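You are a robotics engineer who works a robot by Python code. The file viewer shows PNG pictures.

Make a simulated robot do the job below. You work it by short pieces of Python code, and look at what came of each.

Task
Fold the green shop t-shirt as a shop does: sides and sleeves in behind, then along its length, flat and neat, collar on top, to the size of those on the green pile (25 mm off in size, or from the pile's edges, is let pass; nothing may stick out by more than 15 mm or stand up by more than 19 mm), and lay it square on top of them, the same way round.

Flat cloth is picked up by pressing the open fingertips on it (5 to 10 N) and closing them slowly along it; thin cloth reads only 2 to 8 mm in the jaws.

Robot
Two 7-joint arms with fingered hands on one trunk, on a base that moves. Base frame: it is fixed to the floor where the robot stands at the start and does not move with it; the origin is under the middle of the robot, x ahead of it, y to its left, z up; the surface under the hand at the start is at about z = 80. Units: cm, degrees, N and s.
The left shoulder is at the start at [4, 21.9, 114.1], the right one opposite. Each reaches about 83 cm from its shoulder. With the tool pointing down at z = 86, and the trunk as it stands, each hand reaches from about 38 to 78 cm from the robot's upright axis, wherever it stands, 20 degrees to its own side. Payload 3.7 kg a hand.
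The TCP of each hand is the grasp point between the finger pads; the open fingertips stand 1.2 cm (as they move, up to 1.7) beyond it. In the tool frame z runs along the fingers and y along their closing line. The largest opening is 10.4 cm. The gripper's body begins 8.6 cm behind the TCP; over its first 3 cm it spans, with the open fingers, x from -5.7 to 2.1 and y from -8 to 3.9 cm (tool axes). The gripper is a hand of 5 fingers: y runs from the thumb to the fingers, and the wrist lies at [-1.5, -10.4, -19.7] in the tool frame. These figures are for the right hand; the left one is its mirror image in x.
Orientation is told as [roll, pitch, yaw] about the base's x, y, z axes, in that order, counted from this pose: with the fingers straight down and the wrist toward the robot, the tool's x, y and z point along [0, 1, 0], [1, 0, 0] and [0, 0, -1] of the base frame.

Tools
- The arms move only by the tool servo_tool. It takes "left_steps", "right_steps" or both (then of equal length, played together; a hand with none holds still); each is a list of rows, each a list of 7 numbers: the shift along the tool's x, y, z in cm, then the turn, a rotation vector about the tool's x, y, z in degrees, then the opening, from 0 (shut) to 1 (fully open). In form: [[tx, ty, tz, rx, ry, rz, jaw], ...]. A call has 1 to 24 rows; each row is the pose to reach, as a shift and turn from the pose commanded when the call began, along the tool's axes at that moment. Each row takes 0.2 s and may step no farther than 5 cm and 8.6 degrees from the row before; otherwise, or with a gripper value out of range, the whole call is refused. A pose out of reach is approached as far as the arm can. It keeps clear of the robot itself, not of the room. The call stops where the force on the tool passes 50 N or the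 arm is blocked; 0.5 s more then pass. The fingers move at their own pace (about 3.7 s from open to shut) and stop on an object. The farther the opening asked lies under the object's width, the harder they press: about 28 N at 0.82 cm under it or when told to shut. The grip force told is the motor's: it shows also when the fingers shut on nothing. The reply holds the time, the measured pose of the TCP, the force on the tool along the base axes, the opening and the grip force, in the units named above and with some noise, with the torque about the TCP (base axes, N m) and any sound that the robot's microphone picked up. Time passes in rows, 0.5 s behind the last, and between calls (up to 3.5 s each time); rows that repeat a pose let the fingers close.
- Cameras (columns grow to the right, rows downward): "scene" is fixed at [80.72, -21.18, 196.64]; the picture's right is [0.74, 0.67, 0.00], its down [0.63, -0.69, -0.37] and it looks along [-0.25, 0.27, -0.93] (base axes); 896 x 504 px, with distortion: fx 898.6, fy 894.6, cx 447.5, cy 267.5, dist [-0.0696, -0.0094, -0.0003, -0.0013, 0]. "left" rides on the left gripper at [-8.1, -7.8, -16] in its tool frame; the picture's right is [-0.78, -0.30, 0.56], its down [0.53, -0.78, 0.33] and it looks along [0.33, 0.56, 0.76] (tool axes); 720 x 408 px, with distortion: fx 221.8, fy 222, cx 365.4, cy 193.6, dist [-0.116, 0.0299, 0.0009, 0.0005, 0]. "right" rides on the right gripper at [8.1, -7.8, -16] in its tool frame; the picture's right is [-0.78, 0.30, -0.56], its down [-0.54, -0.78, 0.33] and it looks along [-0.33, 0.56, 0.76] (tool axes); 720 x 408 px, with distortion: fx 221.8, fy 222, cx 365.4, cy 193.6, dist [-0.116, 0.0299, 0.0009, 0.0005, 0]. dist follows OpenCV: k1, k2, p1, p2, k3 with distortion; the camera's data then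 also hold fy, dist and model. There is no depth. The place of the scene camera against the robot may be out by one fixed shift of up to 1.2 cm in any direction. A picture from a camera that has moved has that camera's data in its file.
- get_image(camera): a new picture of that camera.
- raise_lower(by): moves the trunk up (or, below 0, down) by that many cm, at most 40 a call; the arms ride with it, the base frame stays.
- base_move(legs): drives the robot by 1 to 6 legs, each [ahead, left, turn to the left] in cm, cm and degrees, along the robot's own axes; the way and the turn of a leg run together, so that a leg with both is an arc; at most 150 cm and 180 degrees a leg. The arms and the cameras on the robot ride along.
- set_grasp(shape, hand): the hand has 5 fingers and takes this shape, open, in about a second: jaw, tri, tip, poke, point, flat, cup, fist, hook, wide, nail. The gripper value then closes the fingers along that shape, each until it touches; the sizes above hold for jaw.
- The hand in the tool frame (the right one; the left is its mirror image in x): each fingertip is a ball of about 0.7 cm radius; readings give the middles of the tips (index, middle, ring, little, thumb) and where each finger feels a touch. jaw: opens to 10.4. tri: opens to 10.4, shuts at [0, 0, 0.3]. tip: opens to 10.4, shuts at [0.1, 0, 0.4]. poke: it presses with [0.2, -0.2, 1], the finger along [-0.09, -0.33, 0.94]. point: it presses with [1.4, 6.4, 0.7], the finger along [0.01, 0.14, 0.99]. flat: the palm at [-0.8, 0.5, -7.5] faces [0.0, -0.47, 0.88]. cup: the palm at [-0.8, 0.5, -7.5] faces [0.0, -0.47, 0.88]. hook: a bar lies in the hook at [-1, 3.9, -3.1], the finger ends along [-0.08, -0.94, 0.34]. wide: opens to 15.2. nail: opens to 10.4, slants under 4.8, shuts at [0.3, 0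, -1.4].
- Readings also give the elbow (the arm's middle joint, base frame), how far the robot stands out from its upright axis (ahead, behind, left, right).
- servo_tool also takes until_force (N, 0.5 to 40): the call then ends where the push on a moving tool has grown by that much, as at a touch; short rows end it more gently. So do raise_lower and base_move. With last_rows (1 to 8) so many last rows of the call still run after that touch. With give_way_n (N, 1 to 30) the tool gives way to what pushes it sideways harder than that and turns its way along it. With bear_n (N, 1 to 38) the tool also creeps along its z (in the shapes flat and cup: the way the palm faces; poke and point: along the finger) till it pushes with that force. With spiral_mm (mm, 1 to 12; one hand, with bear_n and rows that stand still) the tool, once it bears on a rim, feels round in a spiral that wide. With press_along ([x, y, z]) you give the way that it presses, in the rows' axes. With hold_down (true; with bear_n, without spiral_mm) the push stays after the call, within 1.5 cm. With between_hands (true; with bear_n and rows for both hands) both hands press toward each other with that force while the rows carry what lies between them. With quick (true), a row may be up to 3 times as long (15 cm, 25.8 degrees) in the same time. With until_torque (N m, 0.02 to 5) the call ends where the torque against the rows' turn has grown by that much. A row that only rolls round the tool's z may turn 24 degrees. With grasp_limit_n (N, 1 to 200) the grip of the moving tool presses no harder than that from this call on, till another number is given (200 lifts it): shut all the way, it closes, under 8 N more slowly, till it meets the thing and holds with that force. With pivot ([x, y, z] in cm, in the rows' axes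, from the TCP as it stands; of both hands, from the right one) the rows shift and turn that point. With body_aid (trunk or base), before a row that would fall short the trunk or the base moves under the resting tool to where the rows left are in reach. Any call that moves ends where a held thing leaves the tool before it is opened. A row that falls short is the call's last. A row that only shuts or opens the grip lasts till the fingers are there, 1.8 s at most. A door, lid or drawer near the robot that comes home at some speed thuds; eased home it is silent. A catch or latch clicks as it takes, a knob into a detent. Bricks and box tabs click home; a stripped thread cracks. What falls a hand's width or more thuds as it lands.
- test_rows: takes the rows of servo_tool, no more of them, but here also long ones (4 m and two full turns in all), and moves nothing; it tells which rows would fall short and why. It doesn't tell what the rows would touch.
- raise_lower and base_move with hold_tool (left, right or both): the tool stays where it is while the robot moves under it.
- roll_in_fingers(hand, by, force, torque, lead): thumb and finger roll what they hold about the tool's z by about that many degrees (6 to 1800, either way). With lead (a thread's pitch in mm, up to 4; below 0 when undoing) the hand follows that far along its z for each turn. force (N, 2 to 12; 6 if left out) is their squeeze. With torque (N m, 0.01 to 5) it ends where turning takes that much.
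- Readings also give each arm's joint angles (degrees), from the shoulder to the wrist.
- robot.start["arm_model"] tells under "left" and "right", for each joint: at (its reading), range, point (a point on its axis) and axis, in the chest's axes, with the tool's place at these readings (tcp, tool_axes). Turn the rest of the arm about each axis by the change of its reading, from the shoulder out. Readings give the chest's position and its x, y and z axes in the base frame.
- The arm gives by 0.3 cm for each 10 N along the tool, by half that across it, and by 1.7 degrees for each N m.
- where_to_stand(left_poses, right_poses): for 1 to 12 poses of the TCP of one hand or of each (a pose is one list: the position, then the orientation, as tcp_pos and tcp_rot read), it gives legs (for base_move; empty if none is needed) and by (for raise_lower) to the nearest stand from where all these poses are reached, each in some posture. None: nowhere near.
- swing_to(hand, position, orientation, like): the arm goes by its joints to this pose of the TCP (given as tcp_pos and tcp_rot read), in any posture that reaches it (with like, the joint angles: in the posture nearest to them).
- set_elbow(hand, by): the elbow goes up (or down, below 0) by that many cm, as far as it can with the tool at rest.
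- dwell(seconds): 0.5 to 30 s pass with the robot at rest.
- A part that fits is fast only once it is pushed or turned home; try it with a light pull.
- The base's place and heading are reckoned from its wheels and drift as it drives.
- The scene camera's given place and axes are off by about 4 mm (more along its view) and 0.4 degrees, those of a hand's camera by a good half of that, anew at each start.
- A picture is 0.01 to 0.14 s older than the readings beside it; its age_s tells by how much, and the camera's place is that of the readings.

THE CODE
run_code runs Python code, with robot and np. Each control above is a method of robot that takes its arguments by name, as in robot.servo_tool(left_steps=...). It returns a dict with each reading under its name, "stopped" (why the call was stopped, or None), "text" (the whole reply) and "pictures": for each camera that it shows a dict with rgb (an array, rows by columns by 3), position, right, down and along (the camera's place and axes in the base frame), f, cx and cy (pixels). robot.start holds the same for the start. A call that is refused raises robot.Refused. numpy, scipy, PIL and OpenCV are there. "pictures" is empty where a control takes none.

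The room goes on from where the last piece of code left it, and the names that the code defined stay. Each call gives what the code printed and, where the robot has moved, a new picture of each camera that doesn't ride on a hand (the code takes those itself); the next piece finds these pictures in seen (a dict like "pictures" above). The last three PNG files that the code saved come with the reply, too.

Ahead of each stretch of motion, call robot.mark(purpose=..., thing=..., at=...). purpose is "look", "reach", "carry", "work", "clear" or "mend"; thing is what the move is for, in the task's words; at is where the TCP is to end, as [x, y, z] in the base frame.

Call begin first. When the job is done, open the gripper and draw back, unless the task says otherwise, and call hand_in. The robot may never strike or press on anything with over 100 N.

Request:
begin()

```text
The code runs in /workdir/runs/start0.
t: 0.0
left_tcp_pos: [51.62, 24.23, 105.22]
left_tcp_rot: [-0.1, 0.2, -0.1]
left_force: [0.0, 0.0, 0.0]
left_torque: [0.0, 0.0, 0.0]
left_grip_width: 10.35
left_grip_force: 0.0
left_shape: jaw
left_fingertips: [[-0.63, 5.83, 0.26], [1.08, 5.87, 0.4], [2.83, 6.0, 0.02], [4.25, 5.76, -1.87], [0.0, -5.85, 0.23]]
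left_joint angles: [72.0, 47.9, -43.8, 108.9, 58.2, -99.9, 43.6]
left_elbow: [25.69, 44.49, 108.61]
right_tcp_pos: [51.1, -18.58, 107.46]
right_tcp_rot: [0.1, -0.3, 0.0]
right_force: [0.0, 0.0, 0.0]
right_torque: [0.0, 0.0, 0.0]
right_grip_width: 10.37
right_grip_force: 0.0
right_shape: jaw
right_fingertips: [[0.6, 5.77, 0.33], [-1.12, 5.89, 0.4], [-2.83, 5.93, -0.08], [-4.35, 5.68, -1.87], [-0.03, -5.86, 0.18]]
right_joint angles: [87.1, 44.8, -60.3, 109.2, -116.3, 97.7, -124.8]
right_elbow: [27.69, -43.01, 113.87]
trunk travel left (down, up): [-37.8, 9.4]
robot x, y, heading: [-0.31, -0.1, 0.2]
stands out: [59.0, 36.0, 52.0, 50.0]
chest position: [0.26, 0.02, 114.02]
chest axes: [[1.0, 0.0, -0.0023], [0.0, 1.0, -0.0002], [0.0023, 0.0002, 1.0]]
at 0 s; pictures: scene
```

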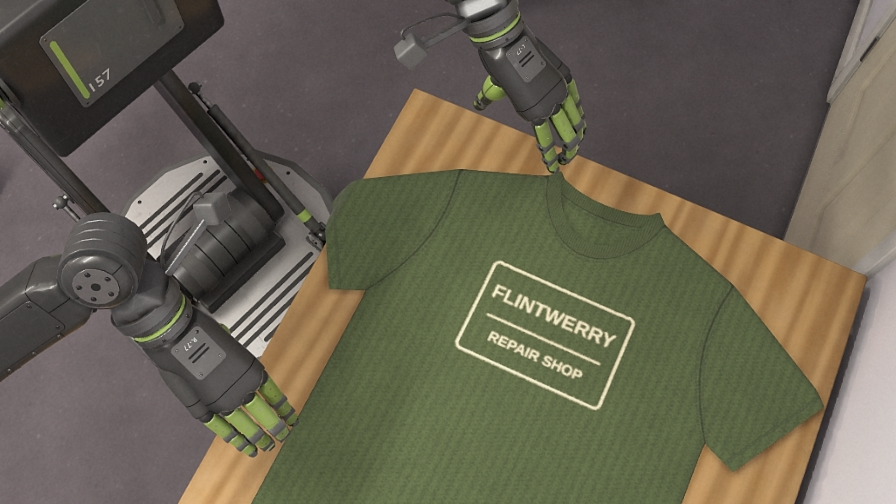

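```python
import numpy as np, cv2
from PIL import Image
print(robot.start.keys())
print(robot.start['arm_model'])
ims={}
for c in ['scene','left','right']:
    r=robot.get_image(camera=c)
    print(r.keys())
    p=r['pictures'][c]
    ims[c]=p
    print({k:v for k,v in p.items() if k!='rgb'})
    im=Image.fromarray(p['rgb'])
    im=im.resize((im.width*2,im.height*2),Image.LANCZOS)
    im.save(f'{c}0.png')
```

```text
dict_keys(['stopped', 'text', 't', 'left_tcp_pos', 'left_tcp_rot', 'left_force', 'left_torque', 'left_grip_width', 'left_grip_force', 'left_shape', 'left_fingertips', 'left_joint angles', 'left_elbow', 'right_tcp_pos', 'right_tcp_rot', 'right_force', 'right_torque', 'right_grip_width', 'right_grip_force', 'right_shape', 'right_fingertips', 'right_joint angles', 'right_elbow', 'trunk travel left (down, up)', 'robot x, y, heading', 'stands out', 'chest position', 'chest axes', 'pictures', 'arm_model'])
{'left': {'at': [72.03, 47.88, -43.76, 108.88, 58.23, -99.92, 43.59], 'range': [[-66.0, 170.0], [-23.0, 147.0], [-147.0, 147.0], [2.0, 144.0], [-164.0, 164.0], [-115.0, 115.0], [-172.0, 172.0]], 'point': [[3.74, 15.04, 0.07], [3.74, 21.89, 0.07], [9.81, 28.95, -1.88], [25.41, 44.49, -5.38], [31.43, 39.24, -0.1], [40.69, 25.72, 11.21], [44.0, 25.7, 6.82]], 'axis': [[0.0, -1.0, -0.0002], [0.3063, -0.0002, 0.9519], [-0.6384, -0.7418, 0.2053], [0.2981, -0.4843, -0.8226], [-0.4648, 0.679, -0.5682], [-0.5518, -0.724, -0.4139], [-0.602, 0.0024, 0.7985]], 'slides': [False, False, False, False, False, False, False], 'tcp': [51.13, 24.17, -8.51], 'tool_axes': [[0.0018, 1.0, -0.0016], [1.0, -0.0018, 0.0002], [0.0002, -0.0016, -1.0]]}, 'right': {'at': [87.12, 44.82, -60.29, 109.22, -116.26, 97.67, -124.76], 'range': [[-66.0, 170.0], [-23.0, 147.0], [-147.0, 147.0], [2.0, 144.0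], [-164.0, 164.0], [-115.0, 115.0], [-172.0, 172.0]], 'point': [[3.74, -15.08, 0.06], [3.74, -21.93, 0.06], [10.48, -28.64, -0.26], [27.49, -43.06, -0.09], [32.68, -36.36, 4.38], [39.97, -20.16, 13.36], [43.33, -20.15, 9.0]], 'axis': [[0.0, -1.0, -0.0002], [-0.048, 0.0002, -0.9988], [0.7086, -0.7048, -0.0342], [-0.3072, -0.3517, 0.8842], [0.3666, 0.8137, 0.4511], [-0.6516, 0.5706, -0.4998], [0.6092, 0.0012, -0.793]], 'slides': [False, False, False, False, False, False, False], 'tcp': [50.6, -18.63, -6.26], 'tool_axes': [[-0.0003, 1.0, 0.0012], [1.0, 0.0003, 0.0093], [0.0093, 0.0012, -1.0]]}}
dict_keys(['stopped', 'text', 'taken', 'pictures'])
{'position': array([ 80.72, -21.18, 196.64]), 'right': array([0.7398, 0.6728, 0.    ]), 'down': array([ 0.6262, -0.6886, -0.3657]), 'along': array([-0.2461,  0.2706, -0.9307]), 'f': 898.6, 'cx': 447.5, 'cy': 267.5, 'fy': 894.6, 'dist': array([-0.0696, -0.0094, -0.0003, -0.0013,  0.    ]), 'model': 'radial', 'age_s': 0.102}
dict_keys(['stopped', 'text', 'taken', 'pictures'])
{'position': array([ 43.92,  16.33, 121.24]), 'right': array([-0.3015, -0.7767, -0.553 ]), 'down': array([-0.7773,  0.5361, -0.3291]), 'along': array([ 0.5522,  0.3306, -0.7654]), 'f': 221.8, 'cx': 365.4, 'cy': 193.6, 'fy': 222.0, 'dist': array([-0.116 ,  0.0299,  0.0009,  0.0005,  0.    ]), 'model': 'radial', 'age_s': 0.02}
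dict_keys(['stopped', 'text', 'taken', 'pictures'])
{'position': array([ 43.23, -10.65, 123.42]), 'right': array([ 0.2938, -0.7766,  0.5573]), 'down': array([-0.7762, -0.5341, -0.3352]), 'along': array([ 0.558 , -0.3341, -0.7597]), 'f': 221.8, 'cx': 365.4, 'cy': 193.6, 'fy': 222.0, 'dist': array([-0.116 ,  0.0299,  0.0009,  0.0005,  0.    ]), 'model': 'radial', 'age_s': 0.014}
at 0 s; pictures: scene0.png, left0.png, right0.png
```

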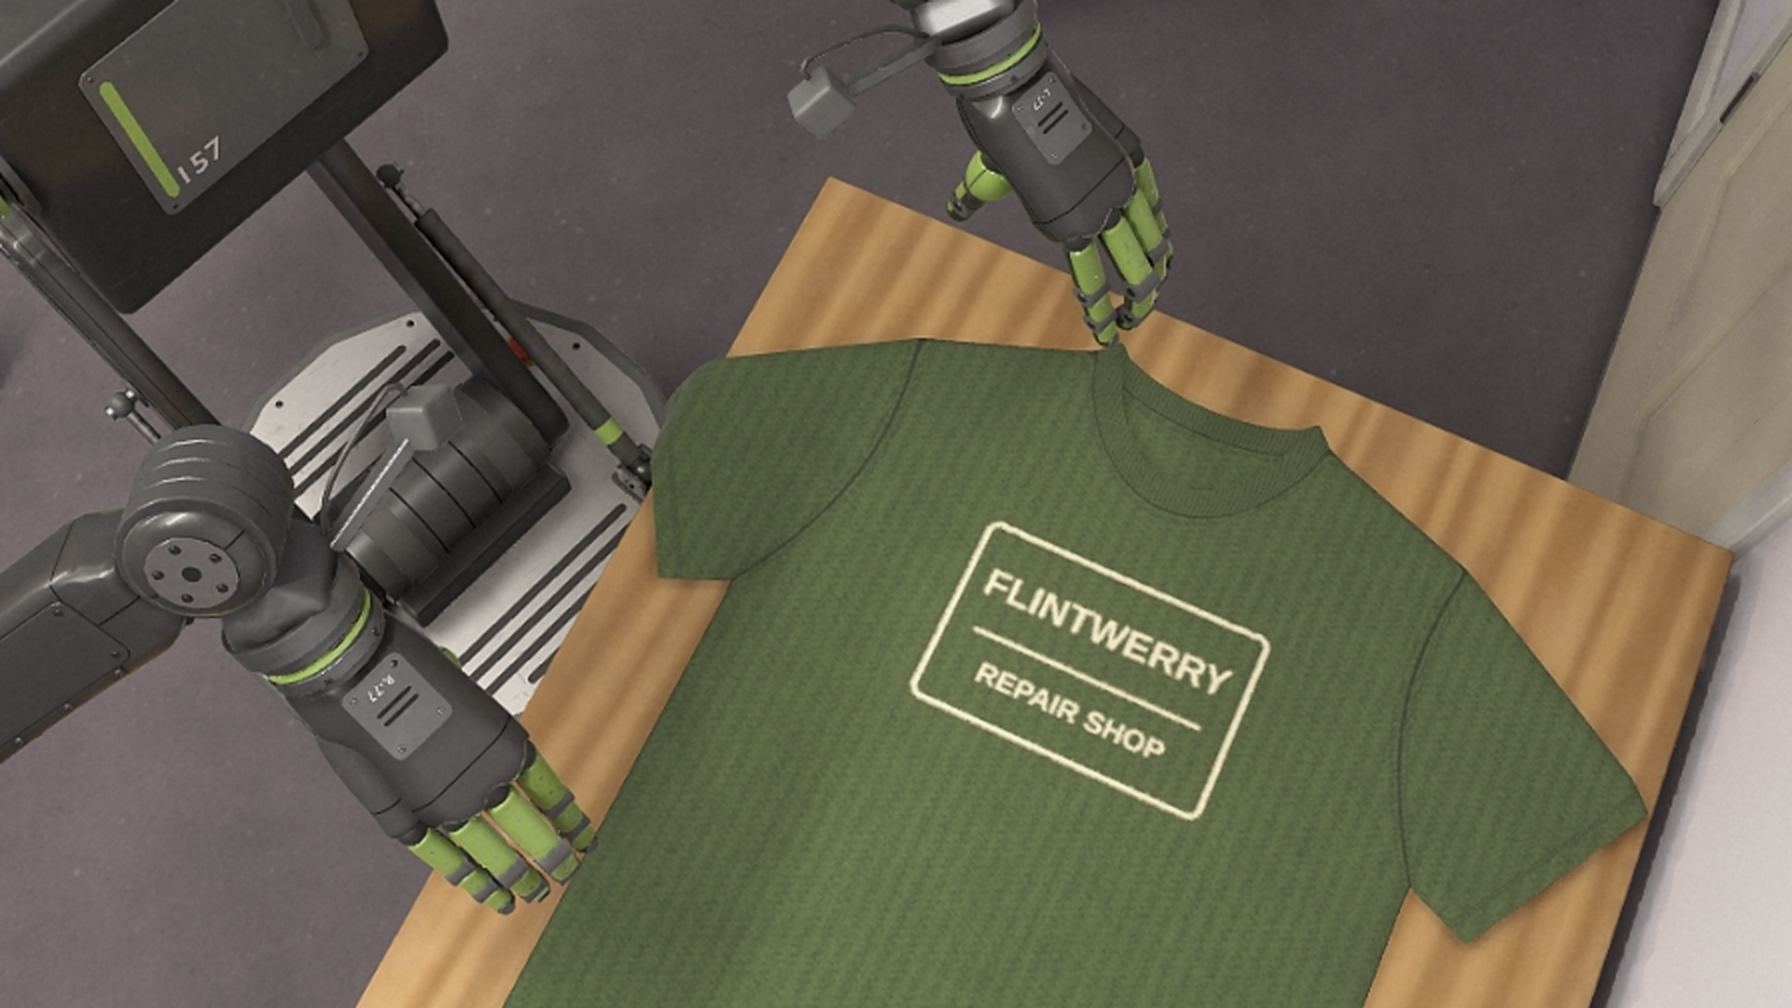

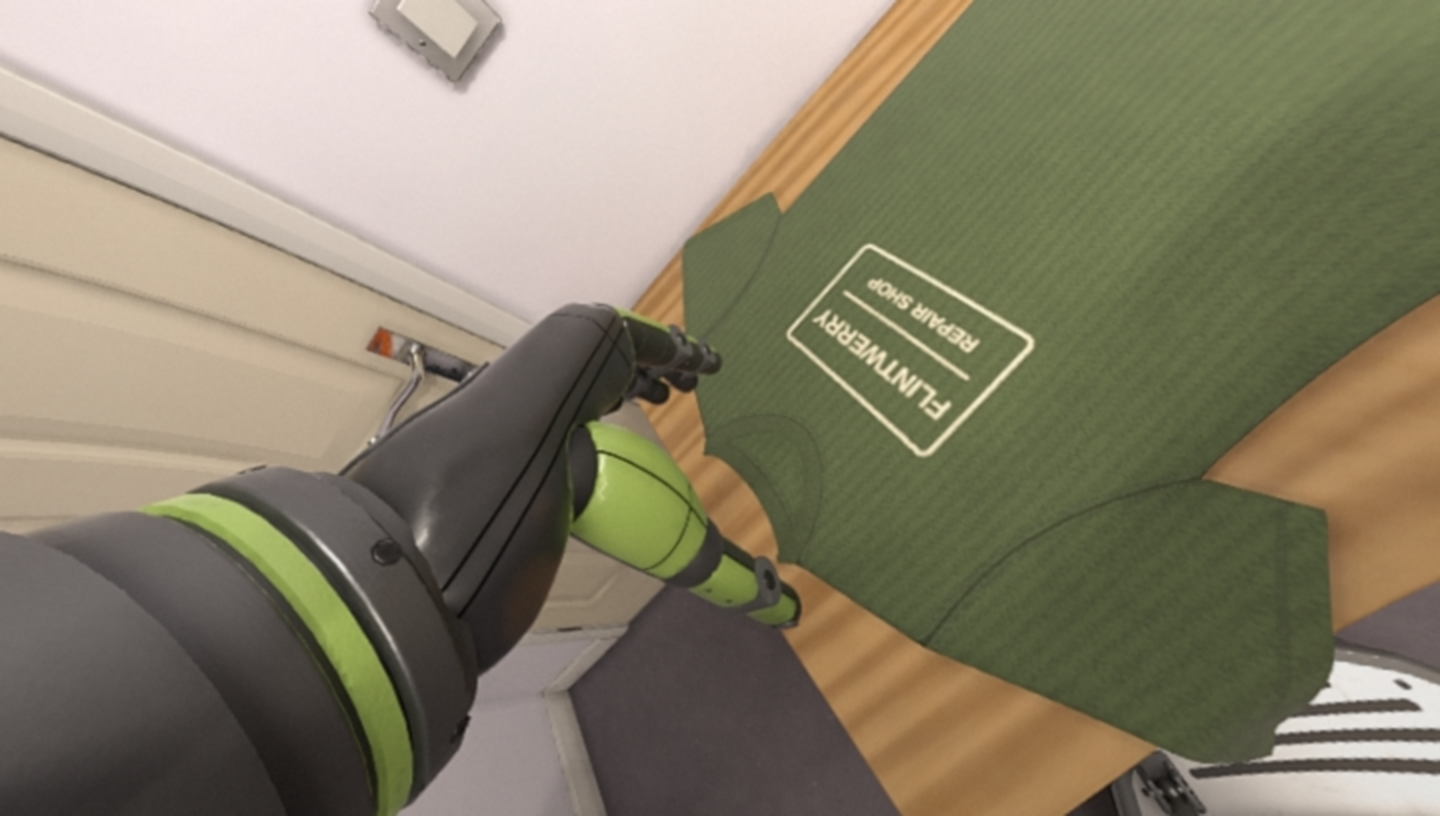

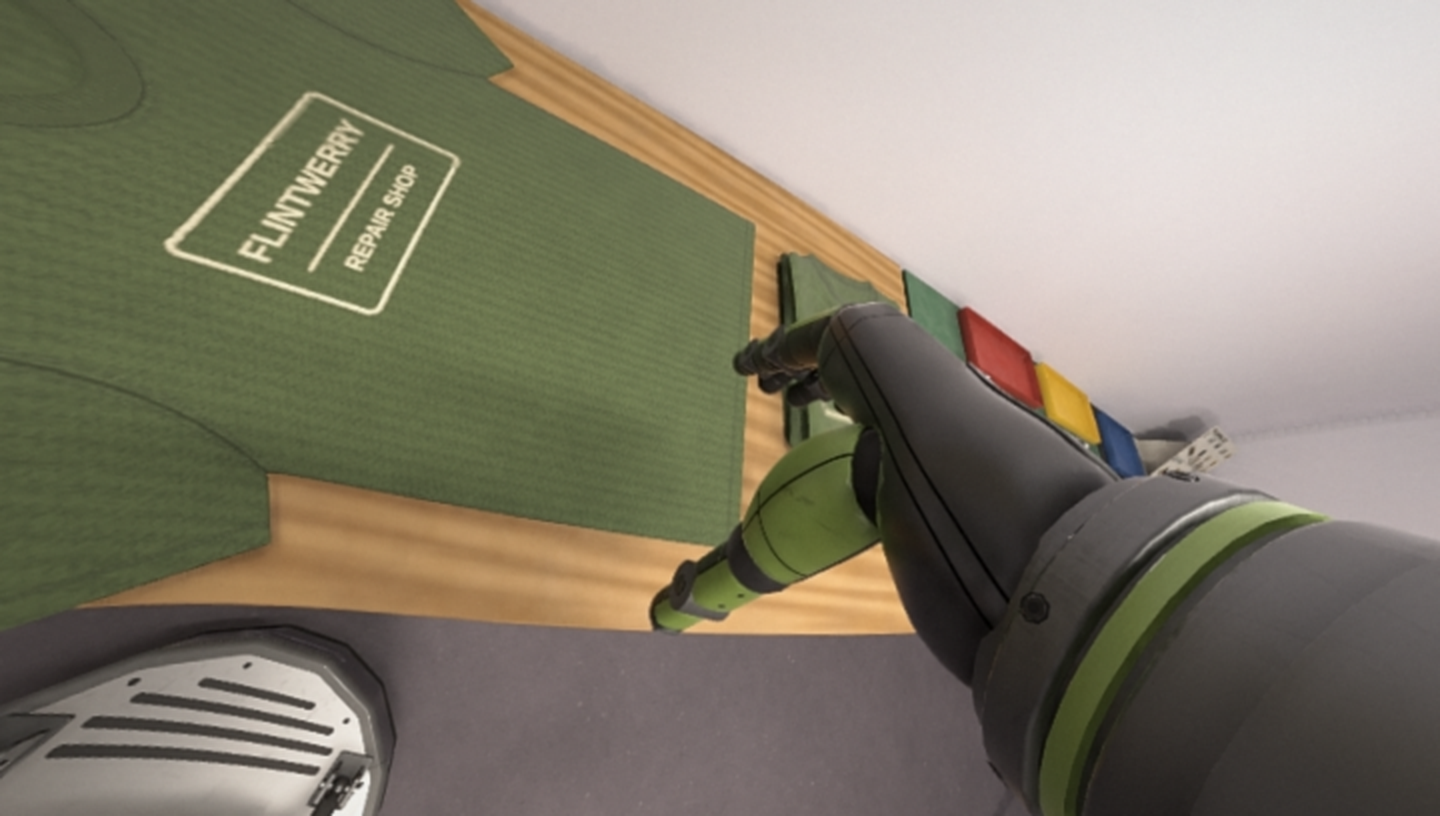

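```python
def proj(p, P):
    P=np.asarray(P,float)
    d=P-p['position']
    X=d@p['right'];Y=d@p['down'];Z=d@p['along']
    x=X/Z;y=Y/Z
    k1,k2,p1,p2,k3=p['dist']
    r2=x*x+y*y
    f=1+k1*r2+k2*r2**2+k3*r2**3
    xd=x*f+2*p1*x*y+p2*(r2+2*x*x)
    yd=y*f+p1*(r2+2*y*y)+2*p2*x*y
    u=p['f']*xd+p['cx'];v=p['fy']*yd+p['cy']
    bad=(Z<=0)|(r2>(6 if p['f']<400 else 0.8))
    u=np.where(bad,-1e4,u);v=np.where(bad,-1e4,v)
    return np.stack([u,v],-1)
def ray(p,u,v):
    k1,k2,p1,p2,k3=p['dist']
    xd=(u-p['cx'])/p['f'];yd=(v-p['cy'])/p['fy']
    x,y=xd,yd
    for i in range(100):
        r2=x*x+y*y
        f=1+k1*r2+k2*r2**2+k3*r2**3
        x=0.5*x+0.5*(xd-2*p1*x*y-p2*(r2+2*x*x))/f
        y=0.5*y+0.5*(yd-p1*(r2+2*y*y)-2*p2*x*y)/f
    d=x*p['right']+y*p['down']+p['along']
    return d/np.linalg.norm(d)
def hit(p,u,v,z=80):
    d=ray(p,u,v);t=(z-p['position'][2])/d[2]
    return p['position']+t*d
def ortho(p,xr=(20,120),yr=(-110,50),z=80,s=8,grid=10,name=None):
    # picture: up = +x, right = -y
    xs=np.arange(xr[1],xr[0],-1/s);ys=np.arange(yr[1],yr[0],-1/s)
    Y,X=np.meshgrid(ys,xs)
    P=np.stack([X,Y,np.full_like(X,z)],-1)
    uv=proj(p,P).astype(np.float32)
    im=cv2.remap(p['rgb'],uv[...,0],uv[...,1],cv2.INTER_CUBIC)
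    im=np.ascontiguousarray(im)
    if grid:
        ov=im.copy()
        for x in range(int(np.ceil(xr[0]/grid))*grid,int(xr[1])+1,grid):
            r=int(round((xr[1]-x)*s));cv2.line(ov,(0,r),(im.shape[1],r),(255,255,255),1)
        for y in range(int(np.ceil(yr[0]/grid))*grid,int(yr[1])+1,grid):
            c=int(round((yr[1]-y)*s));cv2.line(ov,(c,0),(c,im.shape[0]),(255,255,255),1)
        im=cv2.addWeighted(ov,0.3,im,0.7,0)
        for x in range(int(np.ceil(xr[0]/grid))*grid,int(xr[1])+1,grid):
            r=int(round((xr[1]-x)*s));cv2.putText(im,str(x),(2,r-2),cv2.FONT_HERSHEY_SIMPLEX,0.45,(255,255,0),1)
        for y in range(int(np.ceil(yr[0]/grid))*grid,int(yr[1])+1,grid):
            c=int(round((yr[1]-y)*s));cv2.putText(im,str(y),(c+2,12),cv2.FONT_HERSHEY_SIMPLEX,0.45,(255,255,0),1)
    if name: Image.fromarray(im).save(name)
    return im
ortho(ims['scene'],name='a.png',yr=(-70,60))
ortho(ims['left'],name='b.png',yr=(-70,60))
ortho(ims['right'],name='c.png',yr=(-170,30),s=7)
```

```text
at 0 s; pictures: a.png, b.png, c.png
```

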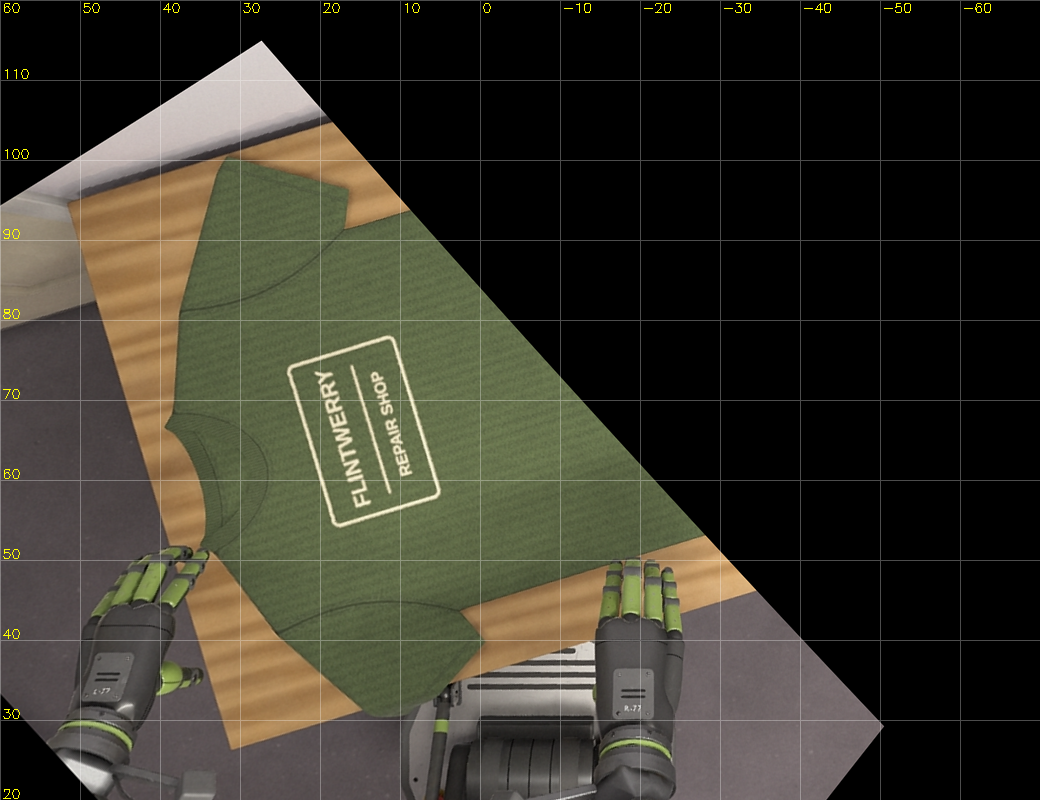

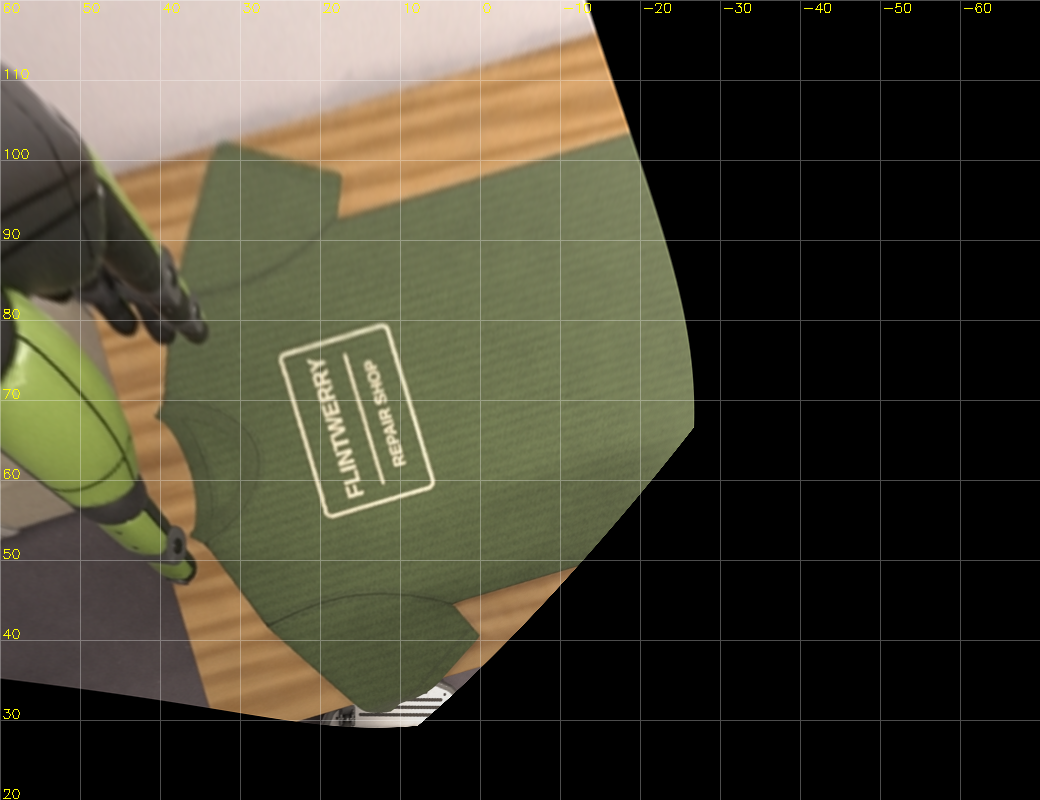

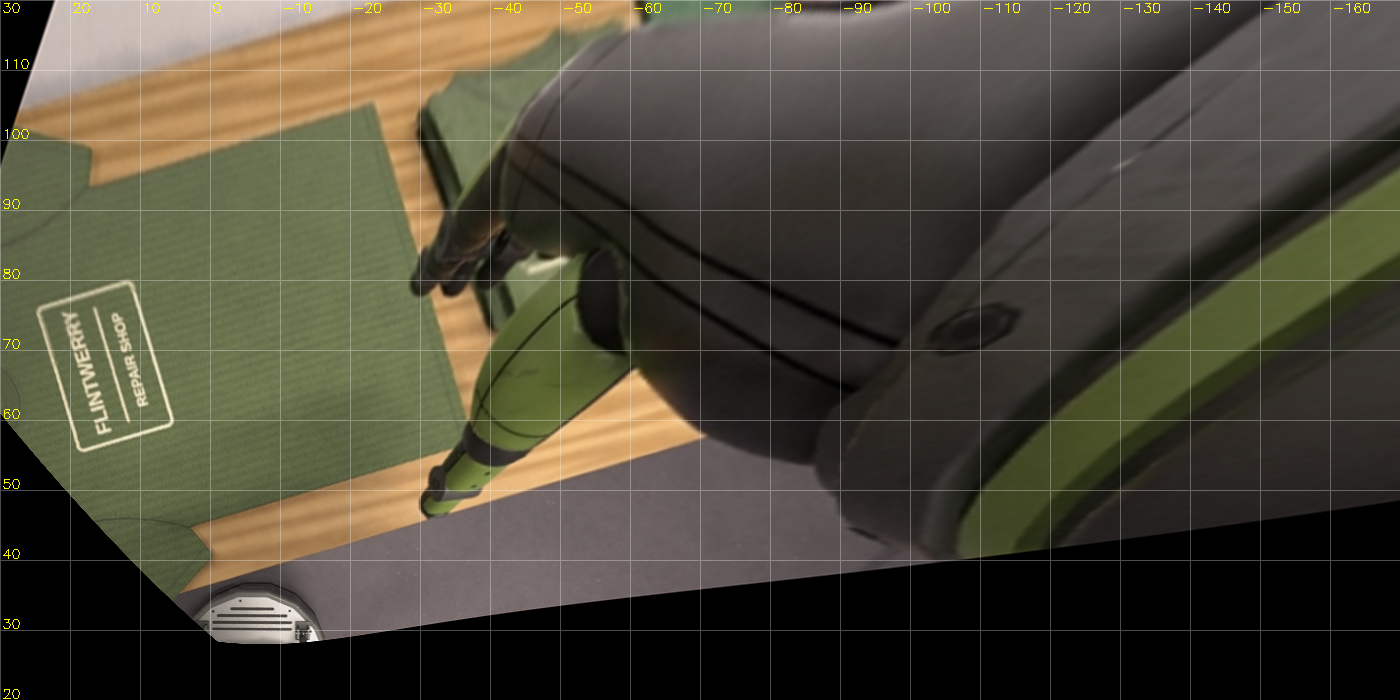

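```python
import time
def crop(p,x0,y0,x1,y1,k=6,name='a.png'):
    im=Image.fromarray(p['rgb']).crop((x0,y0,x1,y1))
    im=im.resize((im.width*k,im.height*k),Image.BICUBIC);im.save(name)
def avg(c,n=6):
    ps=[robot.get_image(camera=c)['pictures'][c] for i in range(n)]
    p=dict(ps[-1]);p['rgb']=np.mean([q['rgb'].astype(float) for q in ps],0).round().astype(np.uint8)
    return p
for c in ims: ims[c]=avg(c)
ims0=dict(ims)
crop(ims['right'],360,90,540,260,7,'a.png')
# print frame: fit in ortho images at various heights
def frame_center(p,z):
    im=ortho(p,xr=(48,86),yr=(-2,32),z=z,s=10,grid=0).astype(float)
    m=((im[...,0]>170)&(im[...,2]>130)).astype(np.uint8)
    n,l,st,_=cv2.connectedComponentsWithStats(m)
    k=1+np.argmax(st[1:,2]*st[1:,3])
    pts=np.argwhere(l==k)[:,::-1].astype(np.float32)
    (cx,cy),(a,b),ang=cv2.minAreaRect(pts)
    return np.round([86-cy/10,32-cx/10,a/10,b/10,ang],2)
for z in [79,80,80.5,81,82]:
    print(z,[frame_center(ims[c],z) for c in ims])
```

```text
79 [array([66.01, 14.87, 21.48, 14.3 , 73.24]), array([68.02, 15.39, 22.15, 14.76, 73.51]), array([68.29, 15.58, 22.33, 14.8 , 73.47])]
80 [array([66.14, 14.57, 21.29, 14.19, 73.25]), array([67.45, 15.42, 21.65, 14.4 , 73.51]), array([67.74, 14.99, 21.83, 14.49, 73.5 ])]
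80.5 [array([66.2 , 14.42, 21.2 , 14.14, 73.25]), array([67.18, 15.41, 21.39, 14.24, 73.53]), array([67.46, 14.71, 21.58, 14.31, 73.44])]
81 [array([66.26, 14.25, 21.13, 14.05, 73.27]), array([66.88, 15.44, 21.11, 14.07, 73.56]), array([67.15, 14.42, 21.31, 14.14, 73.35])]
82 [array([66.39, 13.96, 20.93, 13.96, 73.2 ]), array([66.31, 15.46, 20.58, 13.7 , 73.44]), array([66.59, 13.81, 20.82, 13.79, 73.39])]
at 0 s; pictures: a.png
```

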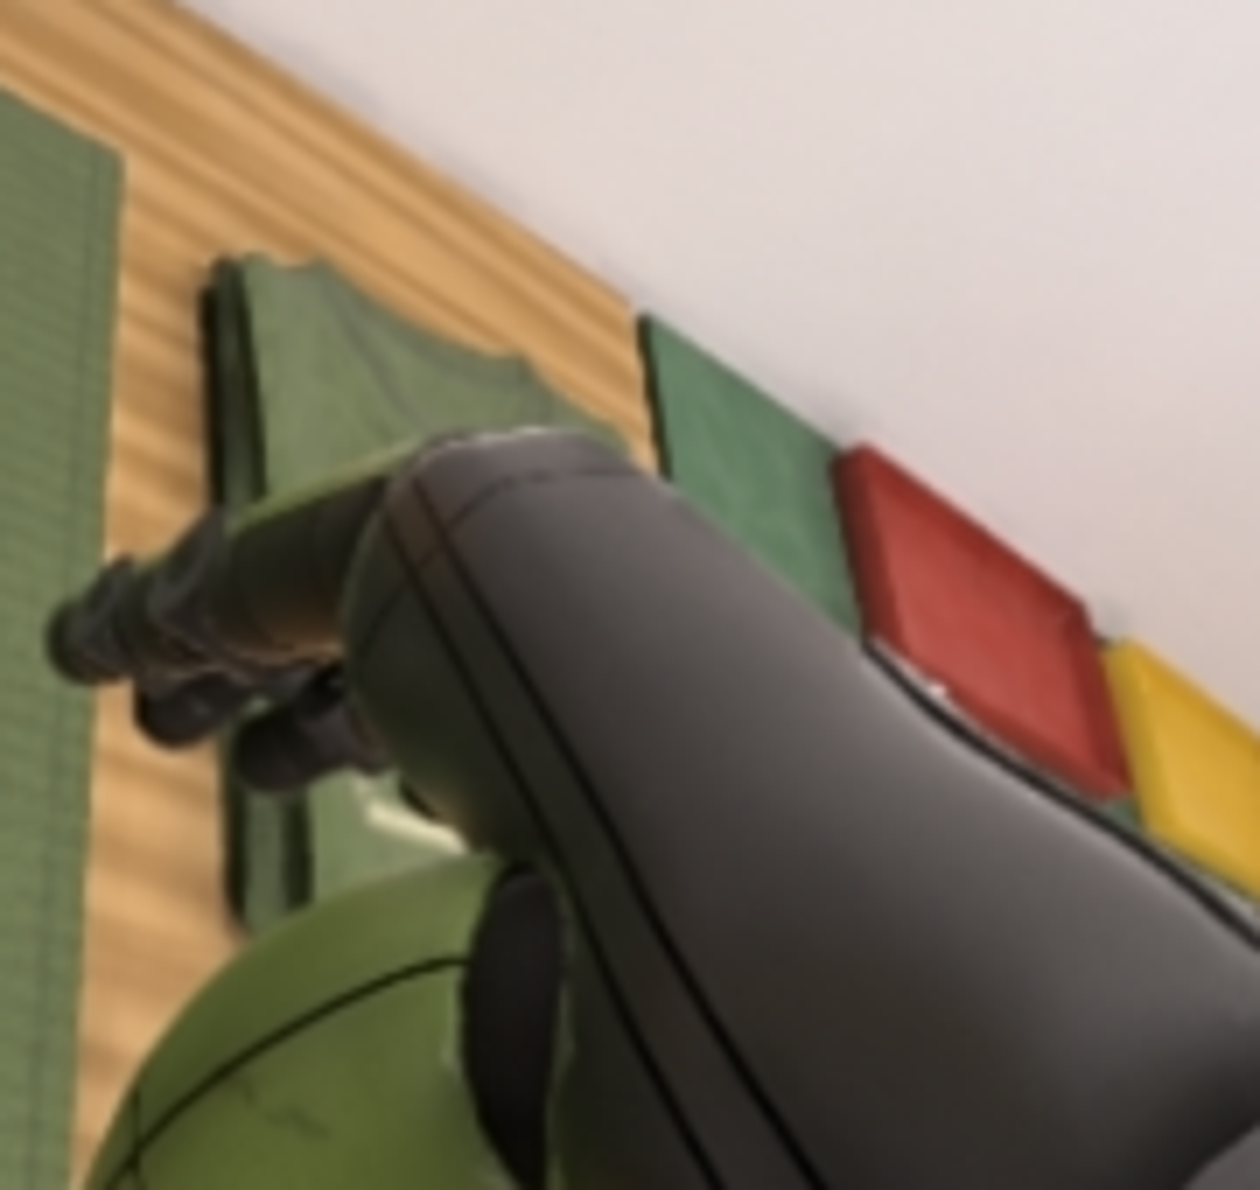

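```python
TH=np.radians(16.6)
U=np.array([np.cos(TH),np.sin(TH),0]);W=np.array([-np.sin(TH),np.cos(TH),0]);Zv=np.array([0,0,1.])
def T2B(u,w,z): return u*U+w*W+z*Zv
def B2T(P): P=np.asarray(P,float);return np.array([P@U,P@W,P[2]])
def orthoT(p,ur=(25,110),wr=(-90,30),z=80.7,s=10,grid=5,name=None,gain=1):
    us=np.arange(ur[1],ur[0],-1/s);ws=np.arange(wr[1],wr[0],-1/s)
    Wm,Um=np.meshgrid(ws,us)
    P=Um[...,None]*U+Wm[...,None]*W+z*Zv
    uv=proj(p,P).astype(np.float32)
    im=cv2.remap(p['rgb'],uv[...,0],uv[...,1],cv2.INTER_CUBIC)
    im=np.ascontiguousarray(np.clip(im.astype(float)*gain,0,255).astype(np.uint8))
    if grid:
        ov=im.copy()
        gu=range(int(np.ceil(ur[0]/grid))*grid,int(ur[1])+1,grid);gw=range(int(np.ceil(wr[0]/grid))*grid,int(wr[1])+1,grid)
        for x in gu:
            r=int(round((ur[1]-x)*s));cv2.line(ov,(0,r),(im.shape[1],r),(255,255,255),1)
        for y in gw:
            c=int(round((wr[1]-y)*s));cv2.line(ov,(c,0),(c,im.shape[0]),(255,255,255),1)
        im=cv2.addWeighted(ov,0.22,im,0.78,0)
        for x in gu:
            r=int(round((ur[1]-x)*s));cv2.putText(im,str(x),(2,r-2),cv2.FONT_HERSHEY_SIMPLEX,0.45,(0,255,255),1)
        for y in gw:
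            c=int(round((wr[1]-y)*s));cv2.putText(im,str(y),(c+2,12),cv2.FONT_HERSHEY_SIMPLEX,0.45,(0,255,255),1)
    if name: Image.fromarray(im).save(name)
    return im
orthoT(ims['scene'],name='a.png',wr=(-60,30),s=12)
orthoT(ims['left'],name='b.png',wr=(-60,30),s=12)
orthoT(ims['right'],name='c.png',wr=(-100,20),s=12)
for nm,(a,b) in dict(top_left=(247,254),colL=(322,262),colR=(524,354),right=(618,428),botleft_far=(205,290),botleft_near=(238,930)).items():
    print(nm,[B2T(hit(ims['right'],360+a/7-0.43,90+b/7-0.43,z)).round(1) for z in (80.3,83,84,85)])
for nm,(a,b) in dict(colL=(1120,343),colR=(1320,427)).items():
    print(nm,B2T(hit(ims['scene'],a/2,b/2,80.7)))
```

```text
top_left [array([ 92.2, -59.8,  80.3]), array([ 88.8, -57.4,  83. ]), array([ 87.5, -56.6,  84. ]), array([ 86.3, -55.7,  85. ])]
colL [array([ 94.6, -64.8,  80.3]), array([ 91. , -62.1,  83. ]), array([ 89.7, -61.1,  84. ]), array([ 88.4, -60.2,  85. ])]
colR [array([ 96.8, -80.3,  80.3]), array([ 93.1, -76.7,  83. ]), array([ 91.8, -75.3,  84. ]), array([ 90.4, -74. ,  85. ])]
right [array([ 95.5, -88.4,  80.3]), array([ 91.9, -84.3,  83. ]), array([ 90.6, -82.8,  84. ]), array([ 89.3, -81.2,  85. ])]
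botleft_far [array([ 88.4, -57.2,  80.3]), array([ 85.3, -55. ,  83. ]), array([ 84.1, -54.2,  84. ]), array([ 83. , -53.4,  85. ])]
botleft_near [array([ 57.8, -59.2,  80.3]), array([ 56.6, -56.9,  83. ]), array([ 56.2, -56.1,  84. ]), array([ 55.7, -55.2,  85. ])]
colL [59.75310296 18.32379338 80.7       ]
colR [75.28829689 18.34447542 80.7       ]
at 0 s; pictures: a.png, b.png, c.png
```

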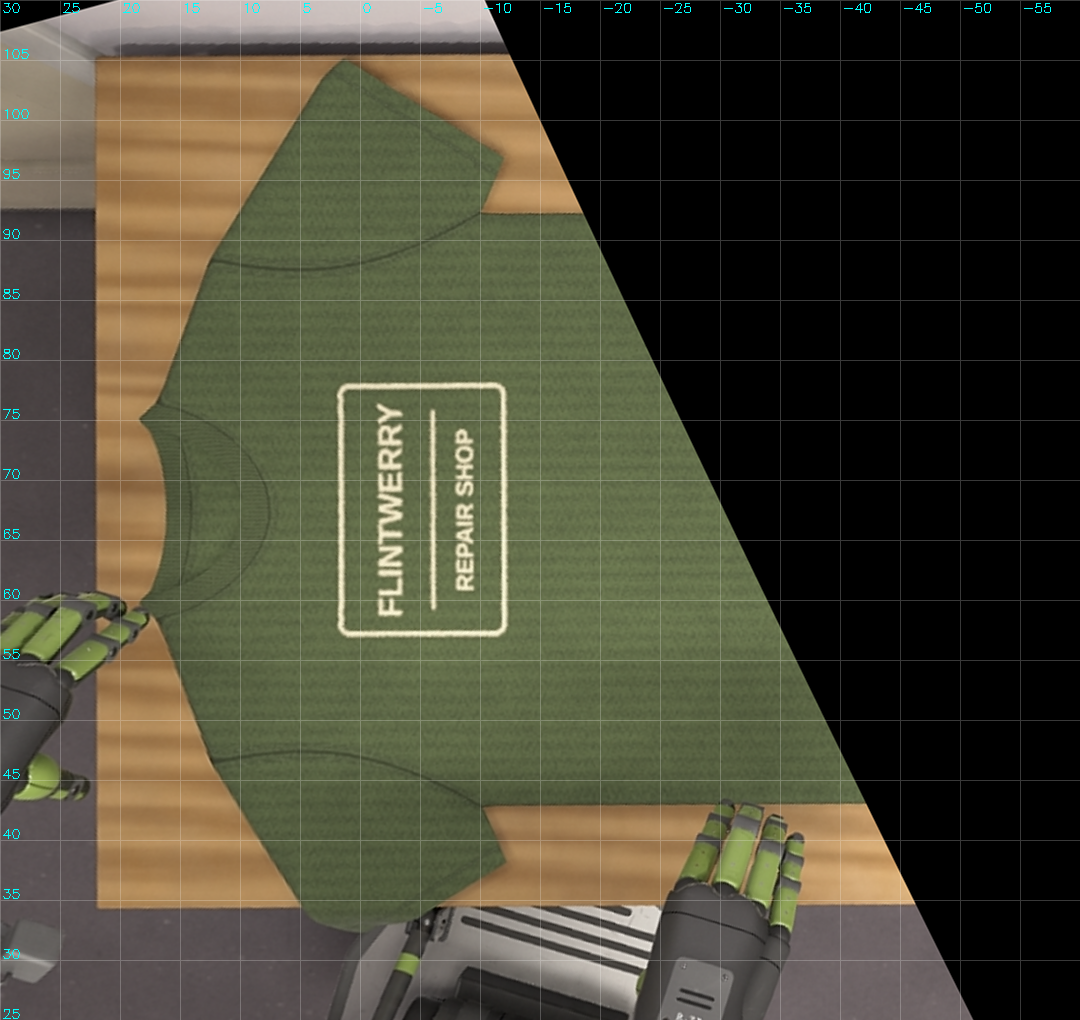

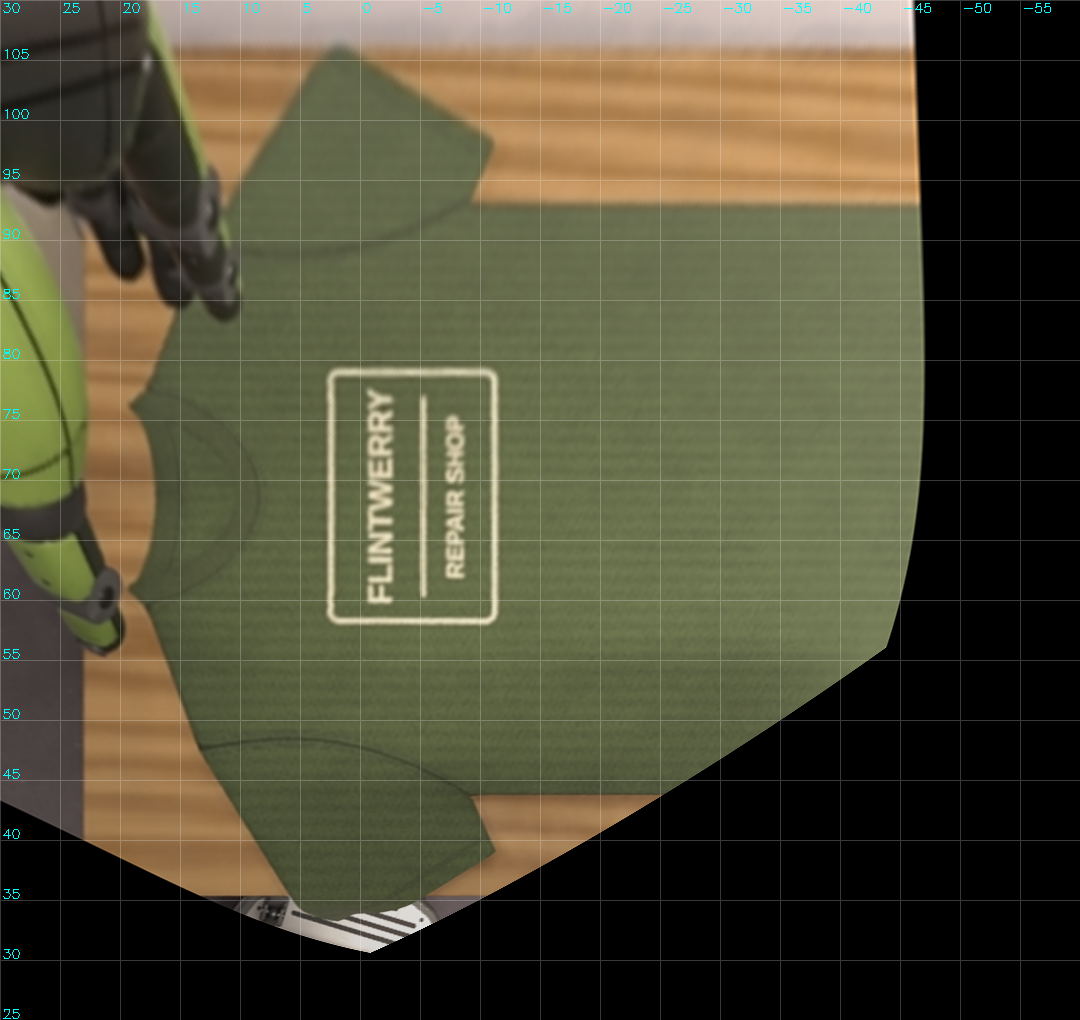

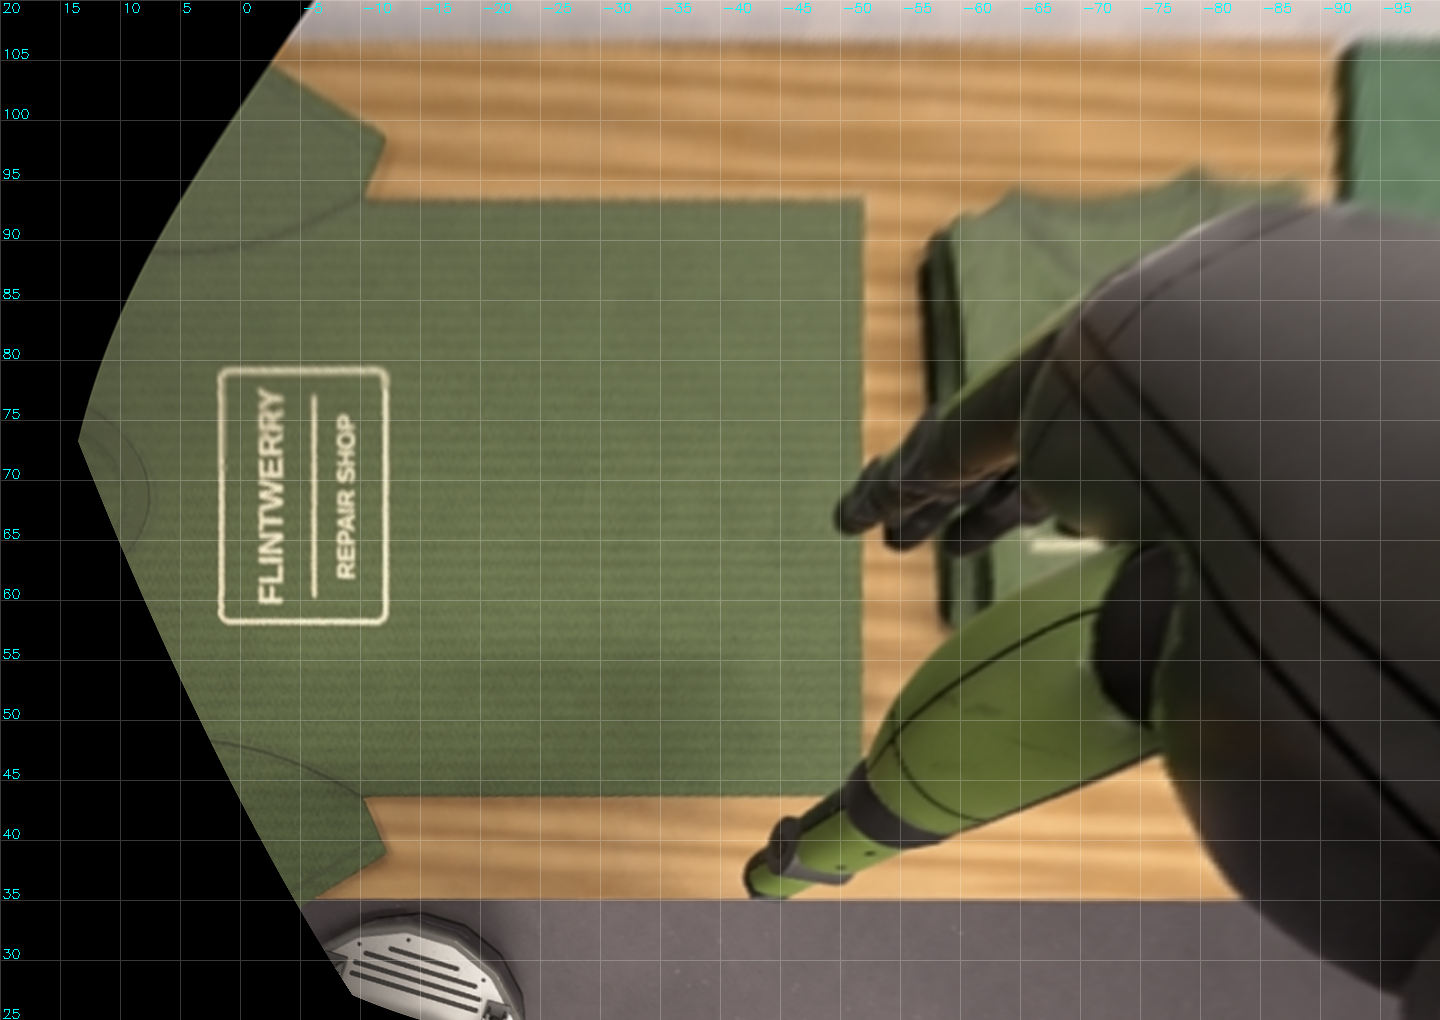

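```python
from scipy.spatial.transform import Rotation as Rot, Slerp
from scipy.optimize import least_squares
from scipy.interpolate import PchipInterpolator, CubicSpline
R0=np.array([[0,1,0],[1,0,0],[0,0,-1.]]).T
THD=16.6
def Rm(rpy): return Rot.from_euler('xyz',rpy,degrees=True).as_matrix()@R0
def rpy_of(R): return Rot.from_matrix(R@R0.T).as_euler('xyz',degrees=True)
def RT(yaw=0,pitch=0,roll=0): return Rm([roll,pitch,yaw+THD])
S=dict(robot.start)
def upd(r,show=True):
    for k,v in r.items():
        if k not in('pictures',): S[k]=v
    if show: state(r)
    return r
def cur(h): return np.array(S[h+'_tcp_pos'],float),Rm(S[h+'_tcp_rot'])
def state(r=None):
    print('t',S['t'],'stopped',S['stopped'],'base',S['robot x, y, heading'],'T',B2T([*S['robot x, y, heading'][:2],0]).round(1)[:2],'chest z',S['chest position'][2])
    for h in('left','right'):
        P,R=cur(h);e=rpy_of(R)
        print(' ',h,'T',B2T(P).round(2),'r/p/y',np.round([e[0],e[1],e[2]-THD],1),'F',S[h+'_force'],'w',S[h+'_grip_width'],'gf',S[h+'_grip_force'],'q',np.round(S[h+'_joint angles']).astype(int).tolist())
AM=robot.start['arm_model']
def fk(h,q):
    m=AM[h];R=np.eye(3);t=np.zeros(3);pts=[]
    for a,p,q0,qq in zip(m['axis'],m['point'],m['at'],q):
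        a=np.array(a);p=np.array(p)
        pts.append(R@p+t)
        Rj=Rot.from_rotvec(a/np.linalg.norm(a)*np.radians(qq-q0)).as_matrix()
        t=R@(p-Rj@p)+t;R=R@Rj
    return R@np.array(m['tcp'])+t,R@np.array(m['tool_axes']).T,pts
def chest(bu,bw,hd,z=114.0):
    Rc=Rot.from_euler('z',hd+THD,degrees=True).as_matrix()
    return T2B(bu,bw,z)+Rc@np.array([0.55,0.1,0]),Rc
def ik(h,P,R,ch,q0=None,marg=4):
    c,Rc=ch;Pl=Rc.T@(P-c);Rl=Rc.T@R
    rg=np.array(AM[h]['range']);q0=np.array(S[h+'_joint angles'] if q0 is None else q0,float)
    q0=np.clip(q0,rg[:,0]+marg+.01,rg[:,1]-marg-.01)
    def f(q):
        p,r,_=fk(h,q)
        return np.r_[p-Pl,Rot.from_matrix(r@Rl.T).as_rotvec()*20,(q-q0)*0.002]
    s=least_squares(f,q0,bounds=(rg[:,0]+marg,rg[:,1]-marg),max_nfev=60)
    return s.x,np.linalg.norm(s.fun[:6])
def rows_from(h,poses,start=None):
    P0,Rs=start if start else cur(h)
    return [[*map(float,Rs.T@(P-P0)),*map(float,Rot.from_matrix(Rs.T@R).as_rotvec(degrees=True)),float(np.clip(j,0,1))] for P,R,j in poses]
def spline(h,wps,n,ts=None,ease=True,j0=None):
    """wps: [u,w,z,yaw,pitch,roll,jaw] in table axes; starts from the present pose"""
    P,R=cur(h);e=rpy_of(R)
    a=np.array([[*B2T(P),e[2]-THD,e[1],e[0],JAW[h] if j0 is None else j0]]+[list(w) for w in wps],float)
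    if ts is None:
        d=np.maximum(np.linalg.norm(np.diff(a[:,:3],axis=0),axis=1),np.linalg.norm(np.diff(a[:,3:6],axis=0),axis=1)*0.55)+1e-3
        ts=np.cumsum(d)/d.sum()
    f=PchipInterpolator(np.r_[0,ts],a)
    x=np.arange(1,n+1)/n
    if ease:
        k=min(0.3,3/n);v=1/(1-k)
        x=np.where(x<k,v*x*x/(2*k),np.where(x>1-k,1-v*(1-x)**2/(2*k),v*(x-k/2)))
    return [(T2B(*b[:3]),RT(*b[3:6]),b[6]) for b in f(x)]
JAW={'left':1.0,'right':1.0}
def chk(rows):
    a=np.array([[0]*7]+rows,float)
    d=np.linalg.norm(np.diff(a[:,:3],axis=0),axis=1).max()
    r=Rot.from_rotvec(a[:,3:6],degrees=True)
    return round(d,2),round(np.degrees((r[:-1].inv()*r[1:]).magnitude().max()),2)
def go(L=None,R=None,test=False,**kw):
    a={}
    if L: a['left_steps']=rows_from('left',L)
    if R: a['right_steps']=rows_from('right',R)
    print('steps',[chk(v) for v in a.values()])
    if test:
        print(robot.test_rows(**a)['text']);return
    r=robot.servo_tool(**a,**kw)
    if L: JAW['left']=L[-1][2]
    if R: JAW['right']=R[-1][2]
    return upd(r)
# reach for the first fold
for bu in (2,6):
  ch=chest(bu,-17,0)
  for h,w in(('left',14),('right',-49)):
    q=None;out=[]
    for u,z,p in[(55.5,82,0),(48,100,-10),(40,118,-35),(32,133,-55),(45,118,-35),(60,100,-15),(72,87,0),(78,83,0),(81,83,0),(81,83,-15),(83,83,-30)]:
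        q,e=ik(h,T2B(u,w,z),RT(0,p),ch,q);out.append(round(e,1))
    print(bu,h,out)
# what the right camera would see
def campose(h,P,R):
    sg=1 if h=='right' else -1
    p=dict(ims0[h]);P0=np.array(robot.start[h+'_tcp_pos']);Rs=Rm(robot.start[h+'_tcp_rot'])
    D=R@Rs.T
    p['position']=P+D@(p['position']-P0)
    for k in('right','down','along'):p[k]=D@ims0[h][k]
    return p
pile=np.array([T2B(*a) for a in[(89,-55.5,83),(91.5,-82,83),(57,-84,83),(55.5,-57.5,83),(89,-55.5,83)]])
pl=np.concatenate([np.linspace(pile[i],pile[i+1],10) for i in range(4)])
tiles=[]
for (u,w,z,yw) in[(53,-36,107,0),(48,-48,107,-16.6),(55,-49,107,-16.6),(55,-49,107,-35),(55,-49,95,-16),(55,-49,85,0)]:
    im=ims0['right']['rgb'].copy()
    cv2.polylines(im,[proj(campose('right',T2B(u,w,z),RT(yw)),pl).astype(np.int32)],False,(255,0,255),2)
    tiles.append(im)
Image.fromarray(np.vstack([np.hstack(tiles[i:i+2]) for i in(0,2,4)])).save('a.png')
```

```text
2 left [np.float64(0.0), np.float64(0.0), np.float64(1.6), np.float64(0.2), np.float64(0.0), np.float64(0.0), np.float64(0.0), np.float64(1.6), np.float64(3.8), np.float64(0.9), np.float64(0.6)]
2 right [np.float64(0.0), np.float64(0.0), np.float64(1.2), np.float64(0.0), np.float64(0.0), np.float64(0.0), np.float64(0.0), np.float64(2.5), np.float64(4.4), np.float64(1.6), np.float64(1.1)]
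6 left [np.float64(0.0), np.float64(0.0), np.float64(3.1), np.float64(0.4), np.float64(1.2), np.float64(0.0), np.float64(0.0), np.float64(0.0), np.float64(0.8), np.float64(0.0), np.float64(0.0)]
6 right [np.float64(0.0), np.float64(0.0), np.float64(2.6), np.float64(0.1), np.float64(0.8), np.float64(0.0), np.float64(0.0), np.float64(0.2), np.float64(1.9), np.float64(0.0), np.float64(0.0)]
at 0 s; pictures: a.png
```

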